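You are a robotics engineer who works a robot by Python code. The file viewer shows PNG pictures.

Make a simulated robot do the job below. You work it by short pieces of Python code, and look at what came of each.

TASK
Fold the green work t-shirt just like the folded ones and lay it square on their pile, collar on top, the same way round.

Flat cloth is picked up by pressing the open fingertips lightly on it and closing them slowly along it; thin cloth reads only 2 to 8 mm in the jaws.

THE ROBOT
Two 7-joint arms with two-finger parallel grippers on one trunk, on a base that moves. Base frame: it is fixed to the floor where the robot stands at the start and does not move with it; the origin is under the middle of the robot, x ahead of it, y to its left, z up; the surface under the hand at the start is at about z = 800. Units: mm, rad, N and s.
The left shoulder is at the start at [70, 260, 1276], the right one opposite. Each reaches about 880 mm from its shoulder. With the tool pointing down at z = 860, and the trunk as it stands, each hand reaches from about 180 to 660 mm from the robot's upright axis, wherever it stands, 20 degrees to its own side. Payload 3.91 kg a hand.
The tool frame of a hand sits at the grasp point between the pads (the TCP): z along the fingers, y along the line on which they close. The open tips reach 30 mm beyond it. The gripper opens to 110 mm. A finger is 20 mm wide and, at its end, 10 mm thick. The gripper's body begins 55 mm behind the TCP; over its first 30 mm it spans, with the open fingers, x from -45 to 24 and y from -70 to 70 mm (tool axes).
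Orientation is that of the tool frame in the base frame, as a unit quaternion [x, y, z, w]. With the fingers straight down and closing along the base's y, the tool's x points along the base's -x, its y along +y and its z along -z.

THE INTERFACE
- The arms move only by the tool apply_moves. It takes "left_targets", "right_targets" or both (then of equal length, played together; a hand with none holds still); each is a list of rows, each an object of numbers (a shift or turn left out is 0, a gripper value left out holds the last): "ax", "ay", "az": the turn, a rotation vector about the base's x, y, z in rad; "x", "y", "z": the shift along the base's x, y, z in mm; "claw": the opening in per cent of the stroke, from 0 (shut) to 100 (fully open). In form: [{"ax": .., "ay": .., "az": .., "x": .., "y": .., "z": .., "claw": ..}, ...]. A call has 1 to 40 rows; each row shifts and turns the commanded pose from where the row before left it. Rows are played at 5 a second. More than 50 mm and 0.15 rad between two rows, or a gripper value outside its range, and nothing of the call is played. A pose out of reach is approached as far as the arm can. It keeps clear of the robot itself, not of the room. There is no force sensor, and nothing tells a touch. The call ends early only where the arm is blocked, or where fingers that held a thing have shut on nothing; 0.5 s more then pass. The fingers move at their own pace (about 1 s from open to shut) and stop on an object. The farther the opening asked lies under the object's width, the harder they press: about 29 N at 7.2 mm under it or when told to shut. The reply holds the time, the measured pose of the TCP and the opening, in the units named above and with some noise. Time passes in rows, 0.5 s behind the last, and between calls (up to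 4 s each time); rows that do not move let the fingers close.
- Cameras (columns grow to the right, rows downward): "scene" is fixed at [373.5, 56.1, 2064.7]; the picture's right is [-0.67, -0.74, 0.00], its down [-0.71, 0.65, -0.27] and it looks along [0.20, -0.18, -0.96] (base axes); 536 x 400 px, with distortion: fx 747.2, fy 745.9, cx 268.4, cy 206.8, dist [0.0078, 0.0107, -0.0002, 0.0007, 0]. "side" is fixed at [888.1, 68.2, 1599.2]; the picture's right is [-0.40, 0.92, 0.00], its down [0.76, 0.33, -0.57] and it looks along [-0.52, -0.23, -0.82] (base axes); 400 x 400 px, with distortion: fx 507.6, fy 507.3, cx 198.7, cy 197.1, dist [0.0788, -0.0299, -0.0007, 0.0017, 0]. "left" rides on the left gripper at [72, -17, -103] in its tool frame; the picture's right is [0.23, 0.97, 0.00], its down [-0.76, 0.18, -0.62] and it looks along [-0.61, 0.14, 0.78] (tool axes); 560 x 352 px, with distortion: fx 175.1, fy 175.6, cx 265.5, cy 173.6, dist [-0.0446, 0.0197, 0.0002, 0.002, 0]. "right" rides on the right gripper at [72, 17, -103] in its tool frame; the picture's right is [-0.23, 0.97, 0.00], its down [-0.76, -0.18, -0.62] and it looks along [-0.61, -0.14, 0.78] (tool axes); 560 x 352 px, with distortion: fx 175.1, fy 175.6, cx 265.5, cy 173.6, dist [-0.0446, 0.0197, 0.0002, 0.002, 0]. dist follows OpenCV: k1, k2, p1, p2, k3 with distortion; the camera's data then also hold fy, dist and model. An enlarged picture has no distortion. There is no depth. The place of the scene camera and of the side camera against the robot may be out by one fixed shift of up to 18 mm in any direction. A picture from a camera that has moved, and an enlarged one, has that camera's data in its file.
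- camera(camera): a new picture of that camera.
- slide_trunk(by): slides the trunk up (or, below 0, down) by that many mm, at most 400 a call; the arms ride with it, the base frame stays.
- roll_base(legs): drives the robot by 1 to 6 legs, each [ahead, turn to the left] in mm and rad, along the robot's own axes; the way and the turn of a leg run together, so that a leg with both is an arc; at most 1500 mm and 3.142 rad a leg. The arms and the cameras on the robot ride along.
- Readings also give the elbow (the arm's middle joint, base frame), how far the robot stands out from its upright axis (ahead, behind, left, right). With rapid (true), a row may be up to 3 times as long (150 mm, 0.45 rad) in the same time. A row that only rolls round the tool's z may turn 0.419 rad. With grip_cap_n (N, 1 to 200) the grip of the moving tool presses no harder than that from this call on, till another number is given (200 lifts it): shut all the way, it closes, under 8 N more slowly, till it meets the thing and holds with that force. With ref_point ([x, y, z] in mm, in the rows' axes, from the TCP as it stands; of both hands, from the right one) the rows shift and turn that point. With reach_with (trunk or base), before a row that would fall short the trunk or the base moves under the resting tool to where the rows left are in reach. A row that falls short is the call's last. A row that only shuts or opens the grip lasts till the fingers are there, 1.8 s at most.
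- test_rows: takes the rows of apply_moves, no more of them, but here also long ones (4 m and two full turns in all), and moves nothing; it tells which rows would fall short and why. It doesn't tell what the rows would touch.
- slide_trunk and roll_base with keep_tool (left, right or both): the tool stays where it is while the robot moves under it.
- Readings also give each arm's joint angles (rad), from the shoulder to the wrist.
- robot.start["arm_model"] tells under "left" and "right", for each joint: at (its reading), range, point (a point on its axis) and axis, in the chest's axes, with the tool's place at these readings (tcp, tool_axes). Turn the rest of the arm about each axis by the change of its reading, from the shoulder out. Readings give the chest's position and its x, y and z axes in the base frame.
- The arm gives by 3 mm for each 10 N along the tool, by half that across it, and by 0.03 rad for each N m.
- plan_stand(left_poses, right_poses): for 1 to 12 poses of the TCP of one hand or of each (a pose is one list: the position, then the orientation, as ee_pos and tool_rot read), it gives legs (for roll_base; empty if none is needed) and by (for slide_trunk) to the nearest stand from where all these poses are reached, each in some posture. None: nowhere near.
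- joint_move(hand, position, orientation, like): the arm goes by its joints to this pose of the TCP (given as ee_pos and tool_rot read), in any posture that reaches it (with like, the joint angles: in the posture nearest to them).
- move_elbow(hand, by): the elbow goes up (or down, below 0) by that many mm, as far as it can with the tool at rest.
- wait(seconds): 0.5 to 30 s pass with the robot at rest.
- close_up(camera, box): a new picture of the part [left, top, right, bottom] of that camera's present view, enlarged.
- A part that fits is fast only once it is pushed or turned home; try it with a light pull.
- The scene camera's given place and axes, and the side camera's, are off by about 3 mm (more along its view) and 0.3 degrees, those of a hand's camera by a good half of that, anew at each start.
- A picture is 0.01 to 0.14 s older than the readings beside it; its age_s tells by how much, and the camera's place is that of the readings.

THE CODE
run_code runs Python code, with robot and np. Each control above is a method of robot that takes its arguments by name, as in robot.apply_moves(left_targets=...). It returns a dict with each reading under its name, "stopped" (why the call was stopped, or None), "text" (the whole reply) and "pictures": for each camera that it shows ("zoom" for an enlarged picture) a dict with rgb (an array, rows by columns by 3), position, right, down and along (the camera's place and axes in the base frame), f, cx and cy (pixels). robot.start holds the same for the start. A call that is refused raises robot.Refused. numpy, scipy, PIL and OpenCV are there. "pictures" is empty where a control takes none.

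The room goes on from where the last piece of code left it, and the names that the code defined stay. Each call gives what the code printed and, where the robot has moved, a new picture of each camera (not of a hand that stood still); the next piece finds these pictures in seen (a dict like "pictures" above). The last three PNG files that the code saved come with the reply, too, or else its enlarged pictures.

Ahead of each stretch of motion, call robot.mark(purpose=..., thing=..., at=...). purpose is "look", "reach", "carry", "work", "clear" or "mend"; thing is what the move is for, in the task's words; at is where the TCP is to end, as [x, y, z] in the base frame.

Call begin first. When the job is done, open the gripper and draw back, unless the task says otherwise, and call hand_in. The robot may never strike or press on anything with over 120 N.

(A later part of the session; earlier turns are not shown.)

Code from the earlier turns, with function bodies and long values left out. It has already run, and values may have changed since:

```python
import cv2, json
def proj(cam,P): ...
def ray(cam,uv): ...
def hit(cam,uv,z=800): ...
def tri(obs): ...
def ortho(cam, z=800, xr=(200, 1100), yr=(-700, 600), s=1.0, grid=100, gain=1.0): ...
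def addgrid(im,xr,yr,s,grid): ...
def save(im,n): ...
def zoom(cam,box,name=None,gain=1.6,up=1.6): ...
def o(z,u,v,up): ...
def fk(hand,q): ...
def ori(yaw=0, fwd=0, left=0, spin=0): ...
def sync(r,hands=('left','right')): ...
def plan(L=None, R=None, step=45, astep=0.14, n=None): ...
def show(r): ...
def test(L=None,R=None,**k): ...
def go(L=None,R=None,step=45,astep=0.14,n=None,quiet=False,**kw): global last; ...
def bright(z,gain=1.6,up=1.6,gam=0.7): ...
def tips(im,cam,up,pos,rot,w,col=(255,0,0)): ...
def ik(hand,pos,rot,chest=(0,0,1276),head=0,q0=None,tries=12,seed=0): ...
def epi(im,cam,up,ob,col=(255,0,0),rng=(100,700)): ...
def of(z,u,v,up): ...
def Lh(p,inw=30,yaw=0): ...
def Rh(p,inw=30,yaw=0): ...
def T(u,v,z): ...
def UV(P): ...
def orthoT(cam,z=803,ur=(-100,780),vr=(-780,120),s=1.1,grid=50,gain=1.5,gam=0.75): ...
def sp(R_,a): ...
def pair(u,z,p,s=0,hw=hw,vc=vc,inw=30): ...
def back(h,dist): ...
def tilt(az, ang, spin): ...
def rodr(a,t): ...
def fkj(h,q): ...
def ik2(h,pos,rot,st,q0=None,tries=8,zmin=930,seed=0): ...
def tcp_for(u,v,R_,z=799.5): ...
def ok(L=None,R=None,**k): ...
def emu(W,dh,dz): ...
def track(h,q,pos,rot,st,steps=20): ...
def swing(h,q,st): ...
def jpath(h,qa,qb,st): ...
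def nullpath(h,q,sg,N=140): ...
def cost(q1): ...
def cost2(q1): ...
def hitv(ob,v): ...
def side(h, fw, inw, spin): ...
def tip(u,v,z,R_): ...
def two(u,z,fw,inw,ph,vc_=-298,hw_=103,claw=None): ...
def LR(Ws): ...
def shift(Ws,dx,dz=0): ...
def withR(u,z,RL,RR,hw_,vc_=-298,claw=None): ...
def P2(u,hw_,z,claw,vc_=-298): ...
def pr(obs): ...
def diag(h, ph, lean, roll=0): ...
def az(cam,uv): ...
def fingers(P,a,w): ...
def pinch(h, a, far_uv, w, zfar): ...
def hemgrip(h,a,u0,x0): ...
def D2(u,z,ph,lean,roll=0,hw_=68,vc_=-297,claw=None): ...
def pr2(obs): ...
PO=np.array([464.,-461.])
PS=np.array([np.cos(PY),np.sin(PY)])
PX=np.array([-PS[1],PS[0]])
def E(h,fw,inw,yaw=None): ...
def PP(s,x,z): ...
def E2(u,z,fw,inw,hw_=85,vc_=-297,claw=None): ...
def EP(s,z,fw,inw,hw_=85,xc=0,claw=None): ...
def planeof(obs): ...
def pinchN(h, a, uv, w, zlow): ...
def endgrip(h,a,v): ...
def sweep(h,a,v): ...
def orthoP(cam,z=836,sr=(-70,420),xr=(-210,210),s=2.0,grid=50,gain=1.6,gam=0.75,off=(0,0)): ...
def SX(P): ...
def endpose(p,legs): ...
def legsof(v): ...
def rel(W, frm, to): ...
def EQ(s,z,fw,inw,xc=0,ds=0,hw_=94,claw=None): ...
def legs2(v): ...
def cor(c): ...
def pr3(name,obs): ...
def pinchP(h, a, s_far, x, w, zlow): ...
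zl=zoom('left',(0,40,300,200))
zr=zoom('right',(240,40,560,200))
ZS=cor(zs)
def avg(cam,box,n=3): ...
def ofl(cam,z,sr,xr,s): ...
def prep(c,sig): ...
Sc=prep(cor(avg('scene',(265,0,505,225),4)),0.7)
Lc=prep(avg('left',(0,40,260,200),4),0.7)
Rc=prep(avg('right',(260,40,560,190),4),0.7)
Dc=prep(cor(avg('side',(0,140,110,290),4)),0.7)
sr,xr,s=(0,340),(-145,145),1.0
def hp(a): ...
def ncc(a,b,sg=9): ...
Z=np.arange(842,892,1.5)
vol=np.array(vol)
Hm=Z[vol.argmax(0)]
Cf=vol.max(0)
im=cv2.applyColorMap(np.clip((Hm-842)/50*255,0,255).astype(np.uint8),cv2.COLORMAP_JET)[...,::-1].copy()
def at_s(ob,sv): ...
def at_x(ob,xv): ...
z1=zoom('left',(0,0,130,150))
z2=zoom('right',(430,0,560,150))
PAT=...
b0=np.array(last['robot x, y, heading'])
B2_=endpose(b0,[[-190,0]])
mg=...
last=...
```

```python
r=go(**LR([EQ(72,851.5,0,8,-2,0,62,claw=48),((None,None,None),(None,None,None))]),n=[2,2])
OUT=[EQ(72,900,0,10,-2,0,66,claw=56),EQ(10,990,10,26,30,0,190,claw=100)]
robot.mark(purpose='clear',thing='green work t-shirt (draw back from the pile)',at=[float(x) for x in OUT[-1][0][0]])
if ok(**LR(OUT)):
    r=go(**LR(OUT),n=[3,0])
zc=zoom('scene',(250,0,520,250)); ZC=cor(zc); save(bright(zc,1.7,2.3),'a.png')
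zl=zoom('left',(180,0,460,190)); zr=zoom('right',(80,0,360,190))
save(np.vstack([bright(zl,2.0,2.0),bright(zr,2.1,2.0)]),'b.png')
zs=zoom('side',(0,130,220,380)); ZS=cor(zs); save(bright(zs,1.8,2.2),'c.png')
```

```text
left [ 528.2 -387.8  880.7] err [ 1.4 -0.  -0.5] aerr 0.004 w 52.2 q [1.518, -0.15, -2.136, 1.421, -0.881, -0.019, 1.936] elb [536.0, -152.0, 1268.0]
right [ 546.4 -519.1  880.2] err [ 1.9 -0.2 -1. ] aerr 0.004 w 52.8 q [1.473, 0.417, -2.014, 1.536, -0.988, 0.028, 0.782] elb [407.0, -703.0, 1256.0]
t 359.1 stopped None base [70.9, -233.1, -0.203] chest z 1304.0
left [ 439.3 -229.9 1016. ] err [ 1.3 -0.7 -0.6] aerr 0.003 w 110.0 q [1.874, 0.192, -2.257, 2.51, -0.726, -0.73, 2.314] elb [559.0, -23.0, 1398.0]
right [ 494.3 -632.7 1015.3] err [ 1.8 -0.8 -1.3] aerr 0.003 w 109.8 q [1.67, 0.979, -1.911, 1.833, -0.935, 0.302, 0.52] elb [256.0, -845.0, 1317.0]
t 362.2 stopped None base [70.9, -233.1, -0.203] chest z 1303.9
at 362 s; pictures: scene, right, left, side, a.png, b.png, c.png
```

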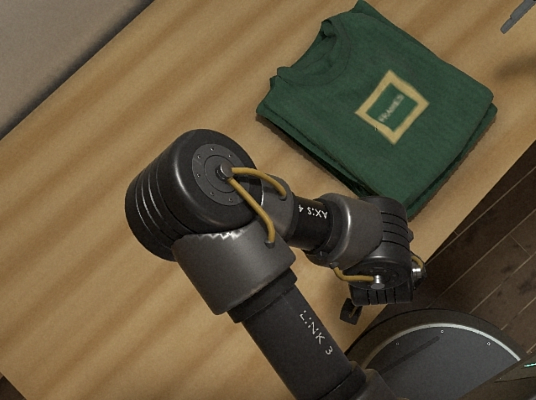

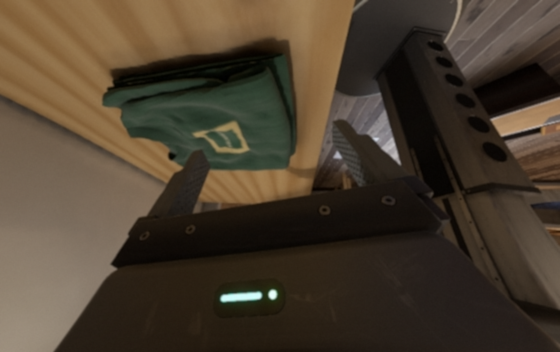

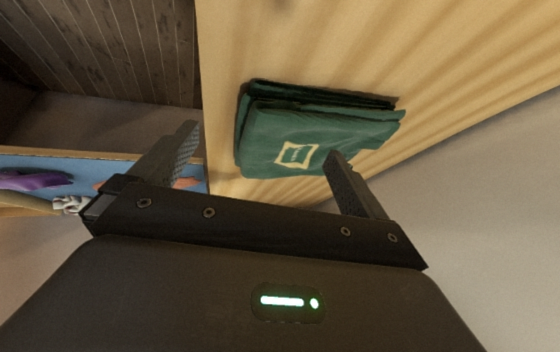

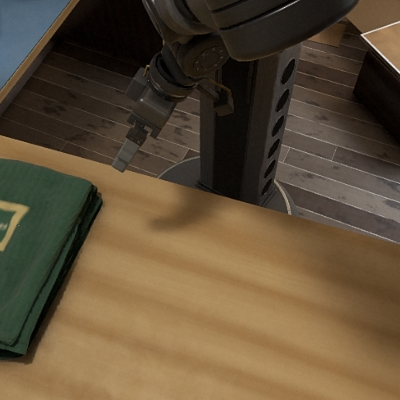

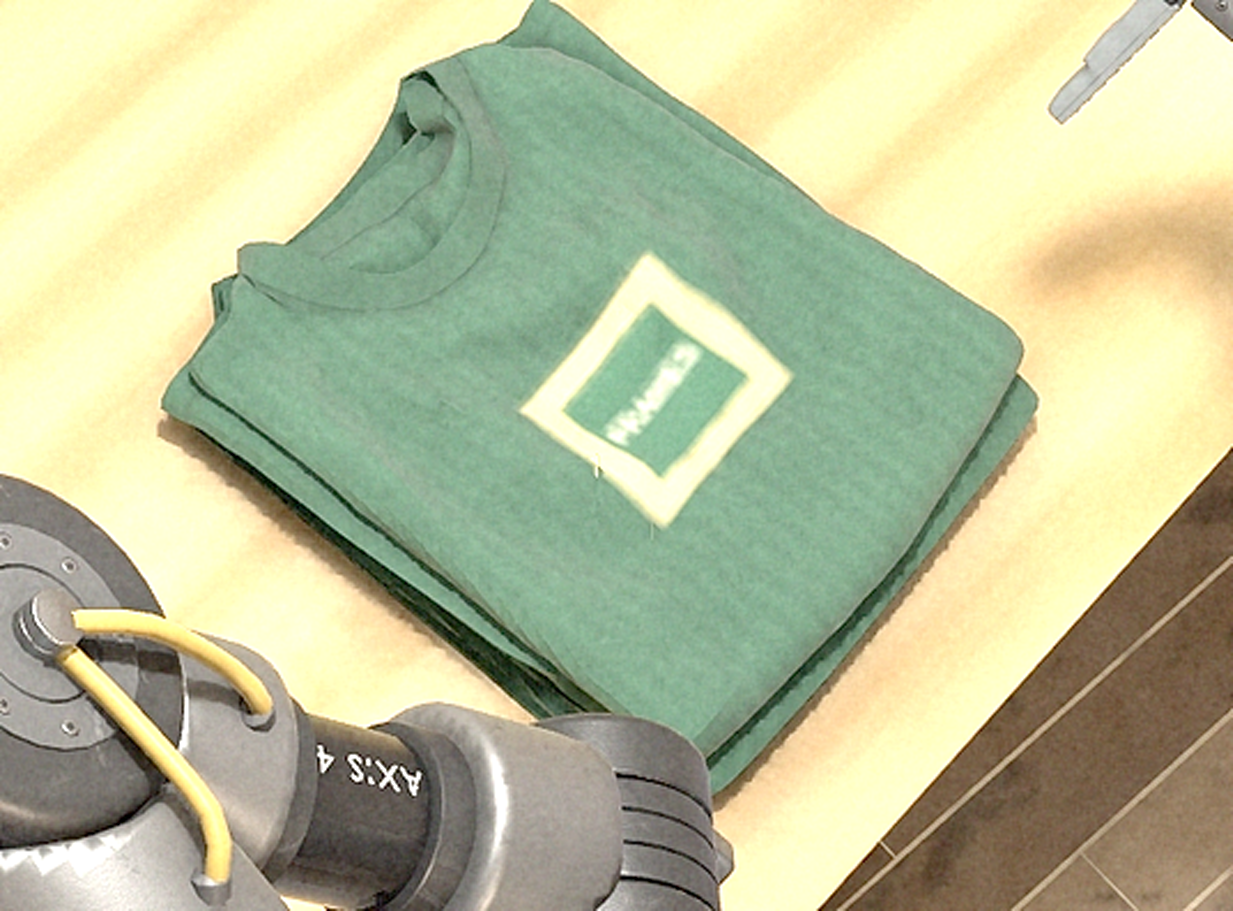

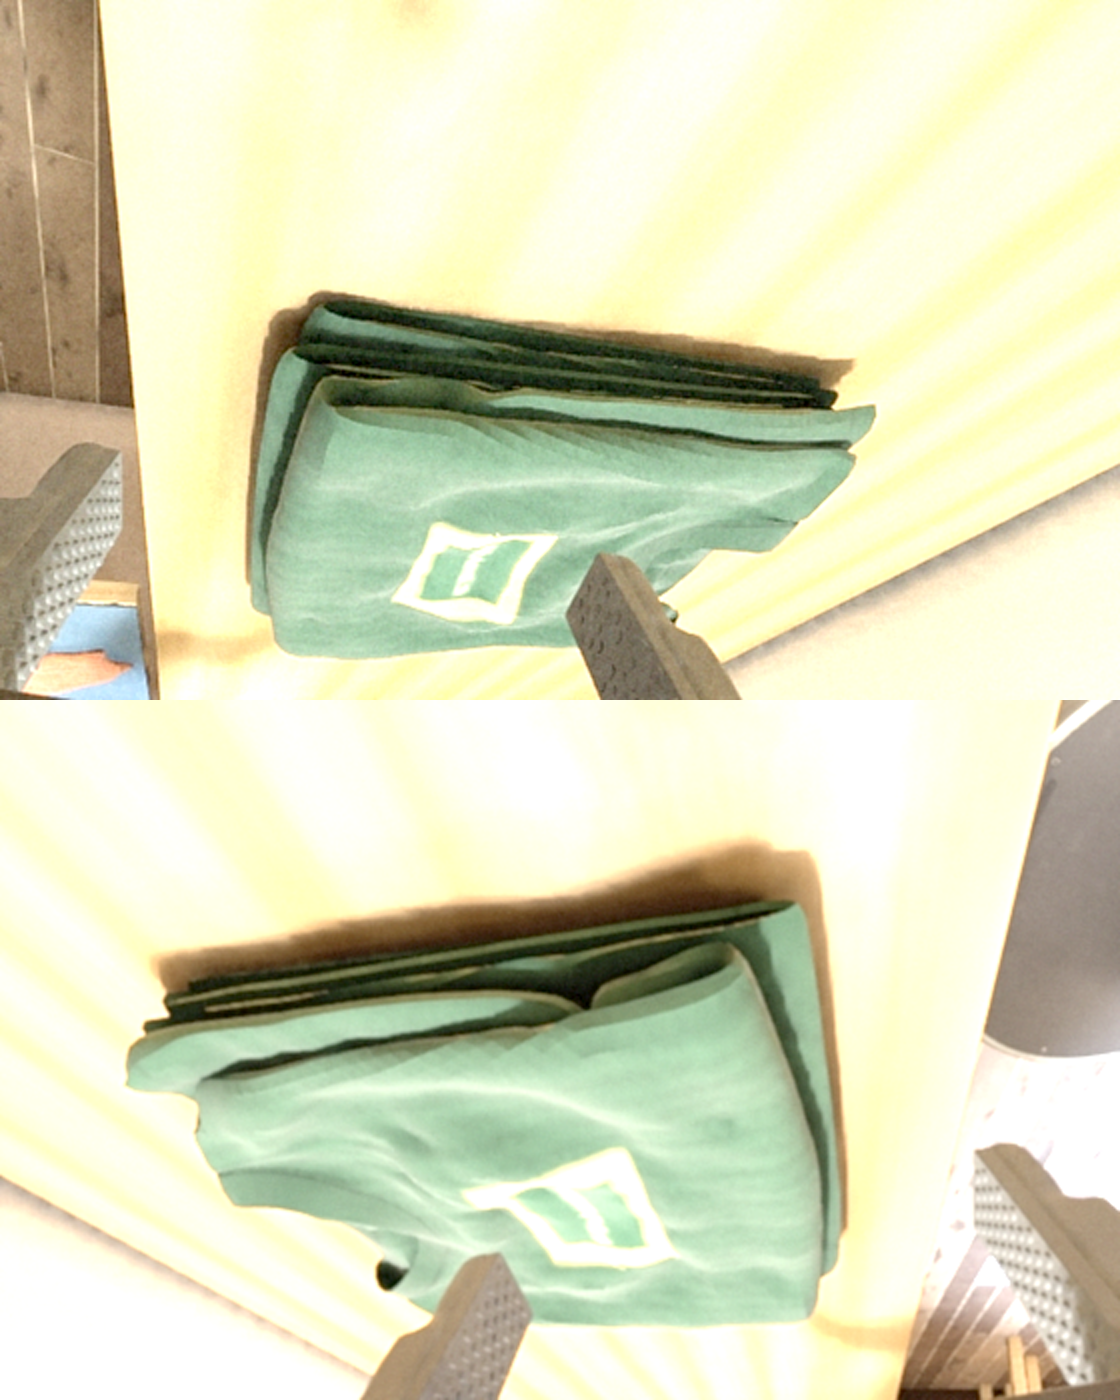

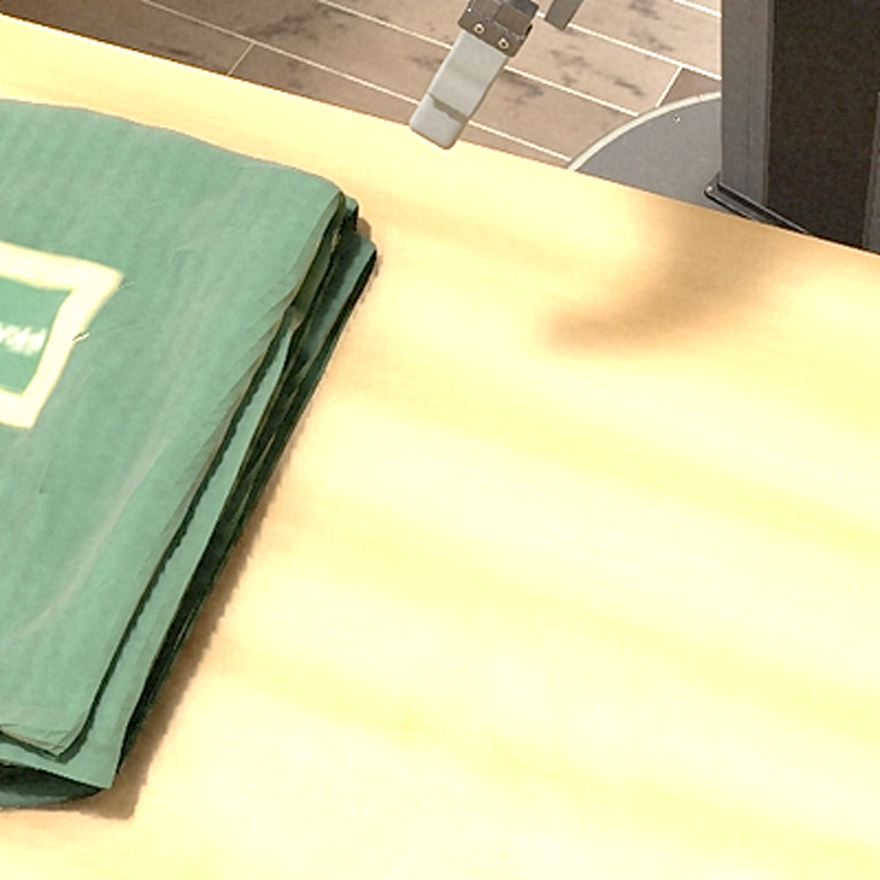

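```python
from PIL import Image
for c in ["scene","side"]:
    r = robot.camera(camera=c)
    im = Image.fromarray(r["pictures"][c]["rgb"])
    im.resize((im.width*2, im.height*2), Image.LANCZOS).save(f"final_{c}.png")
print(r["text"][:1500])
```

```text
taken
at 362 s; pictures: final_scene.png, final_side.png
```

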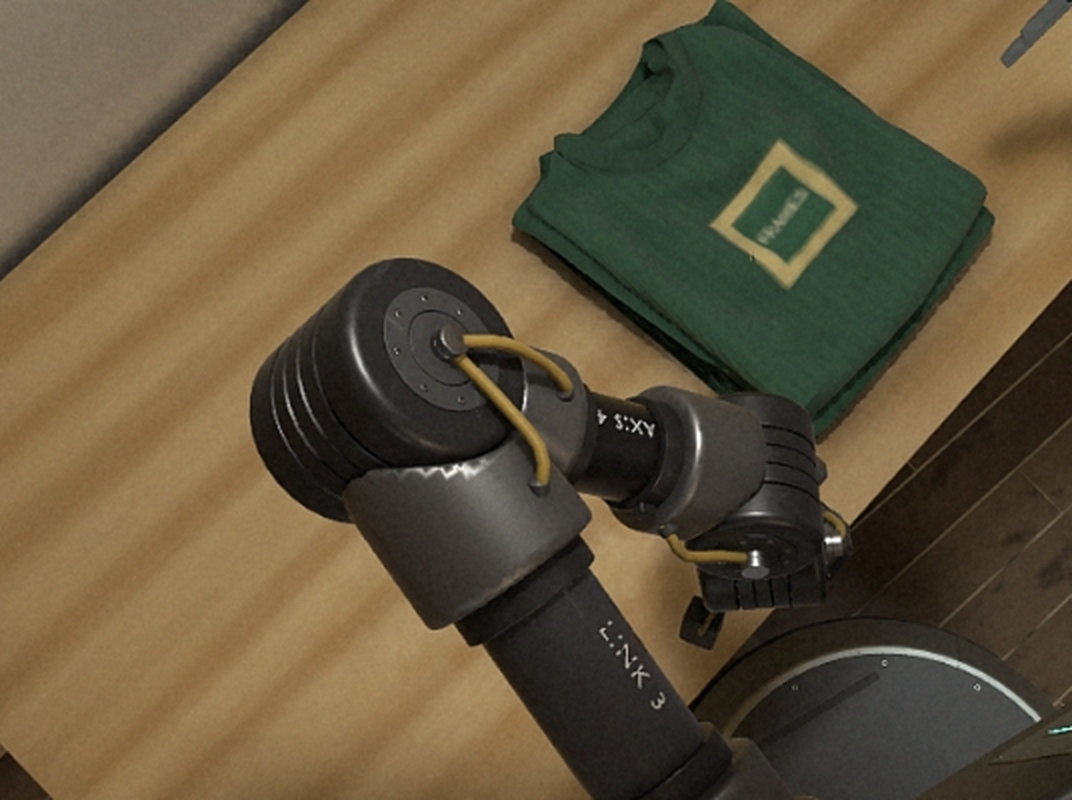

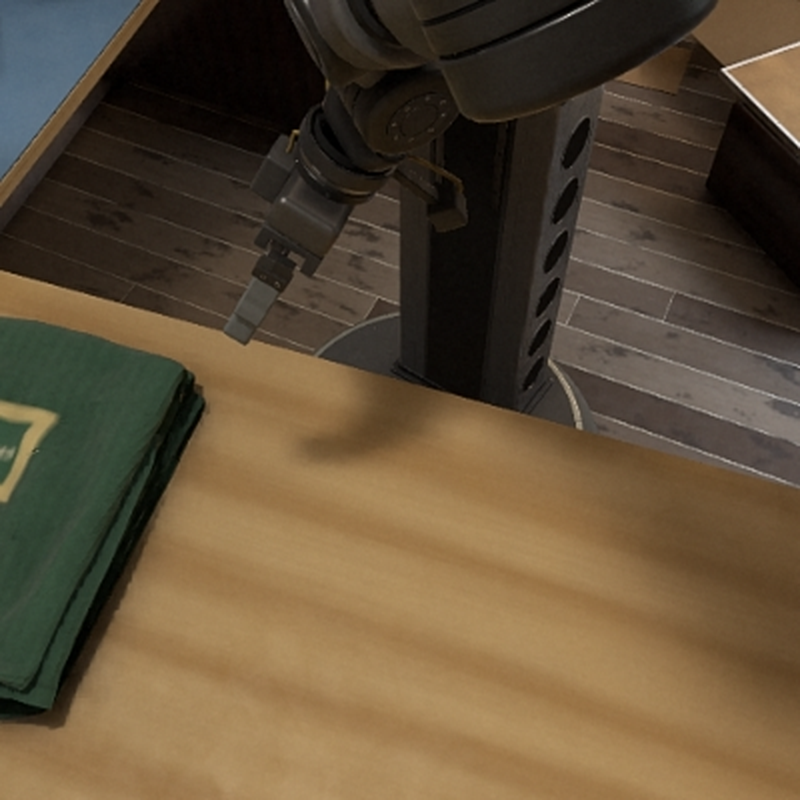

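Request:
hand_in()

```text
Handed in.
```

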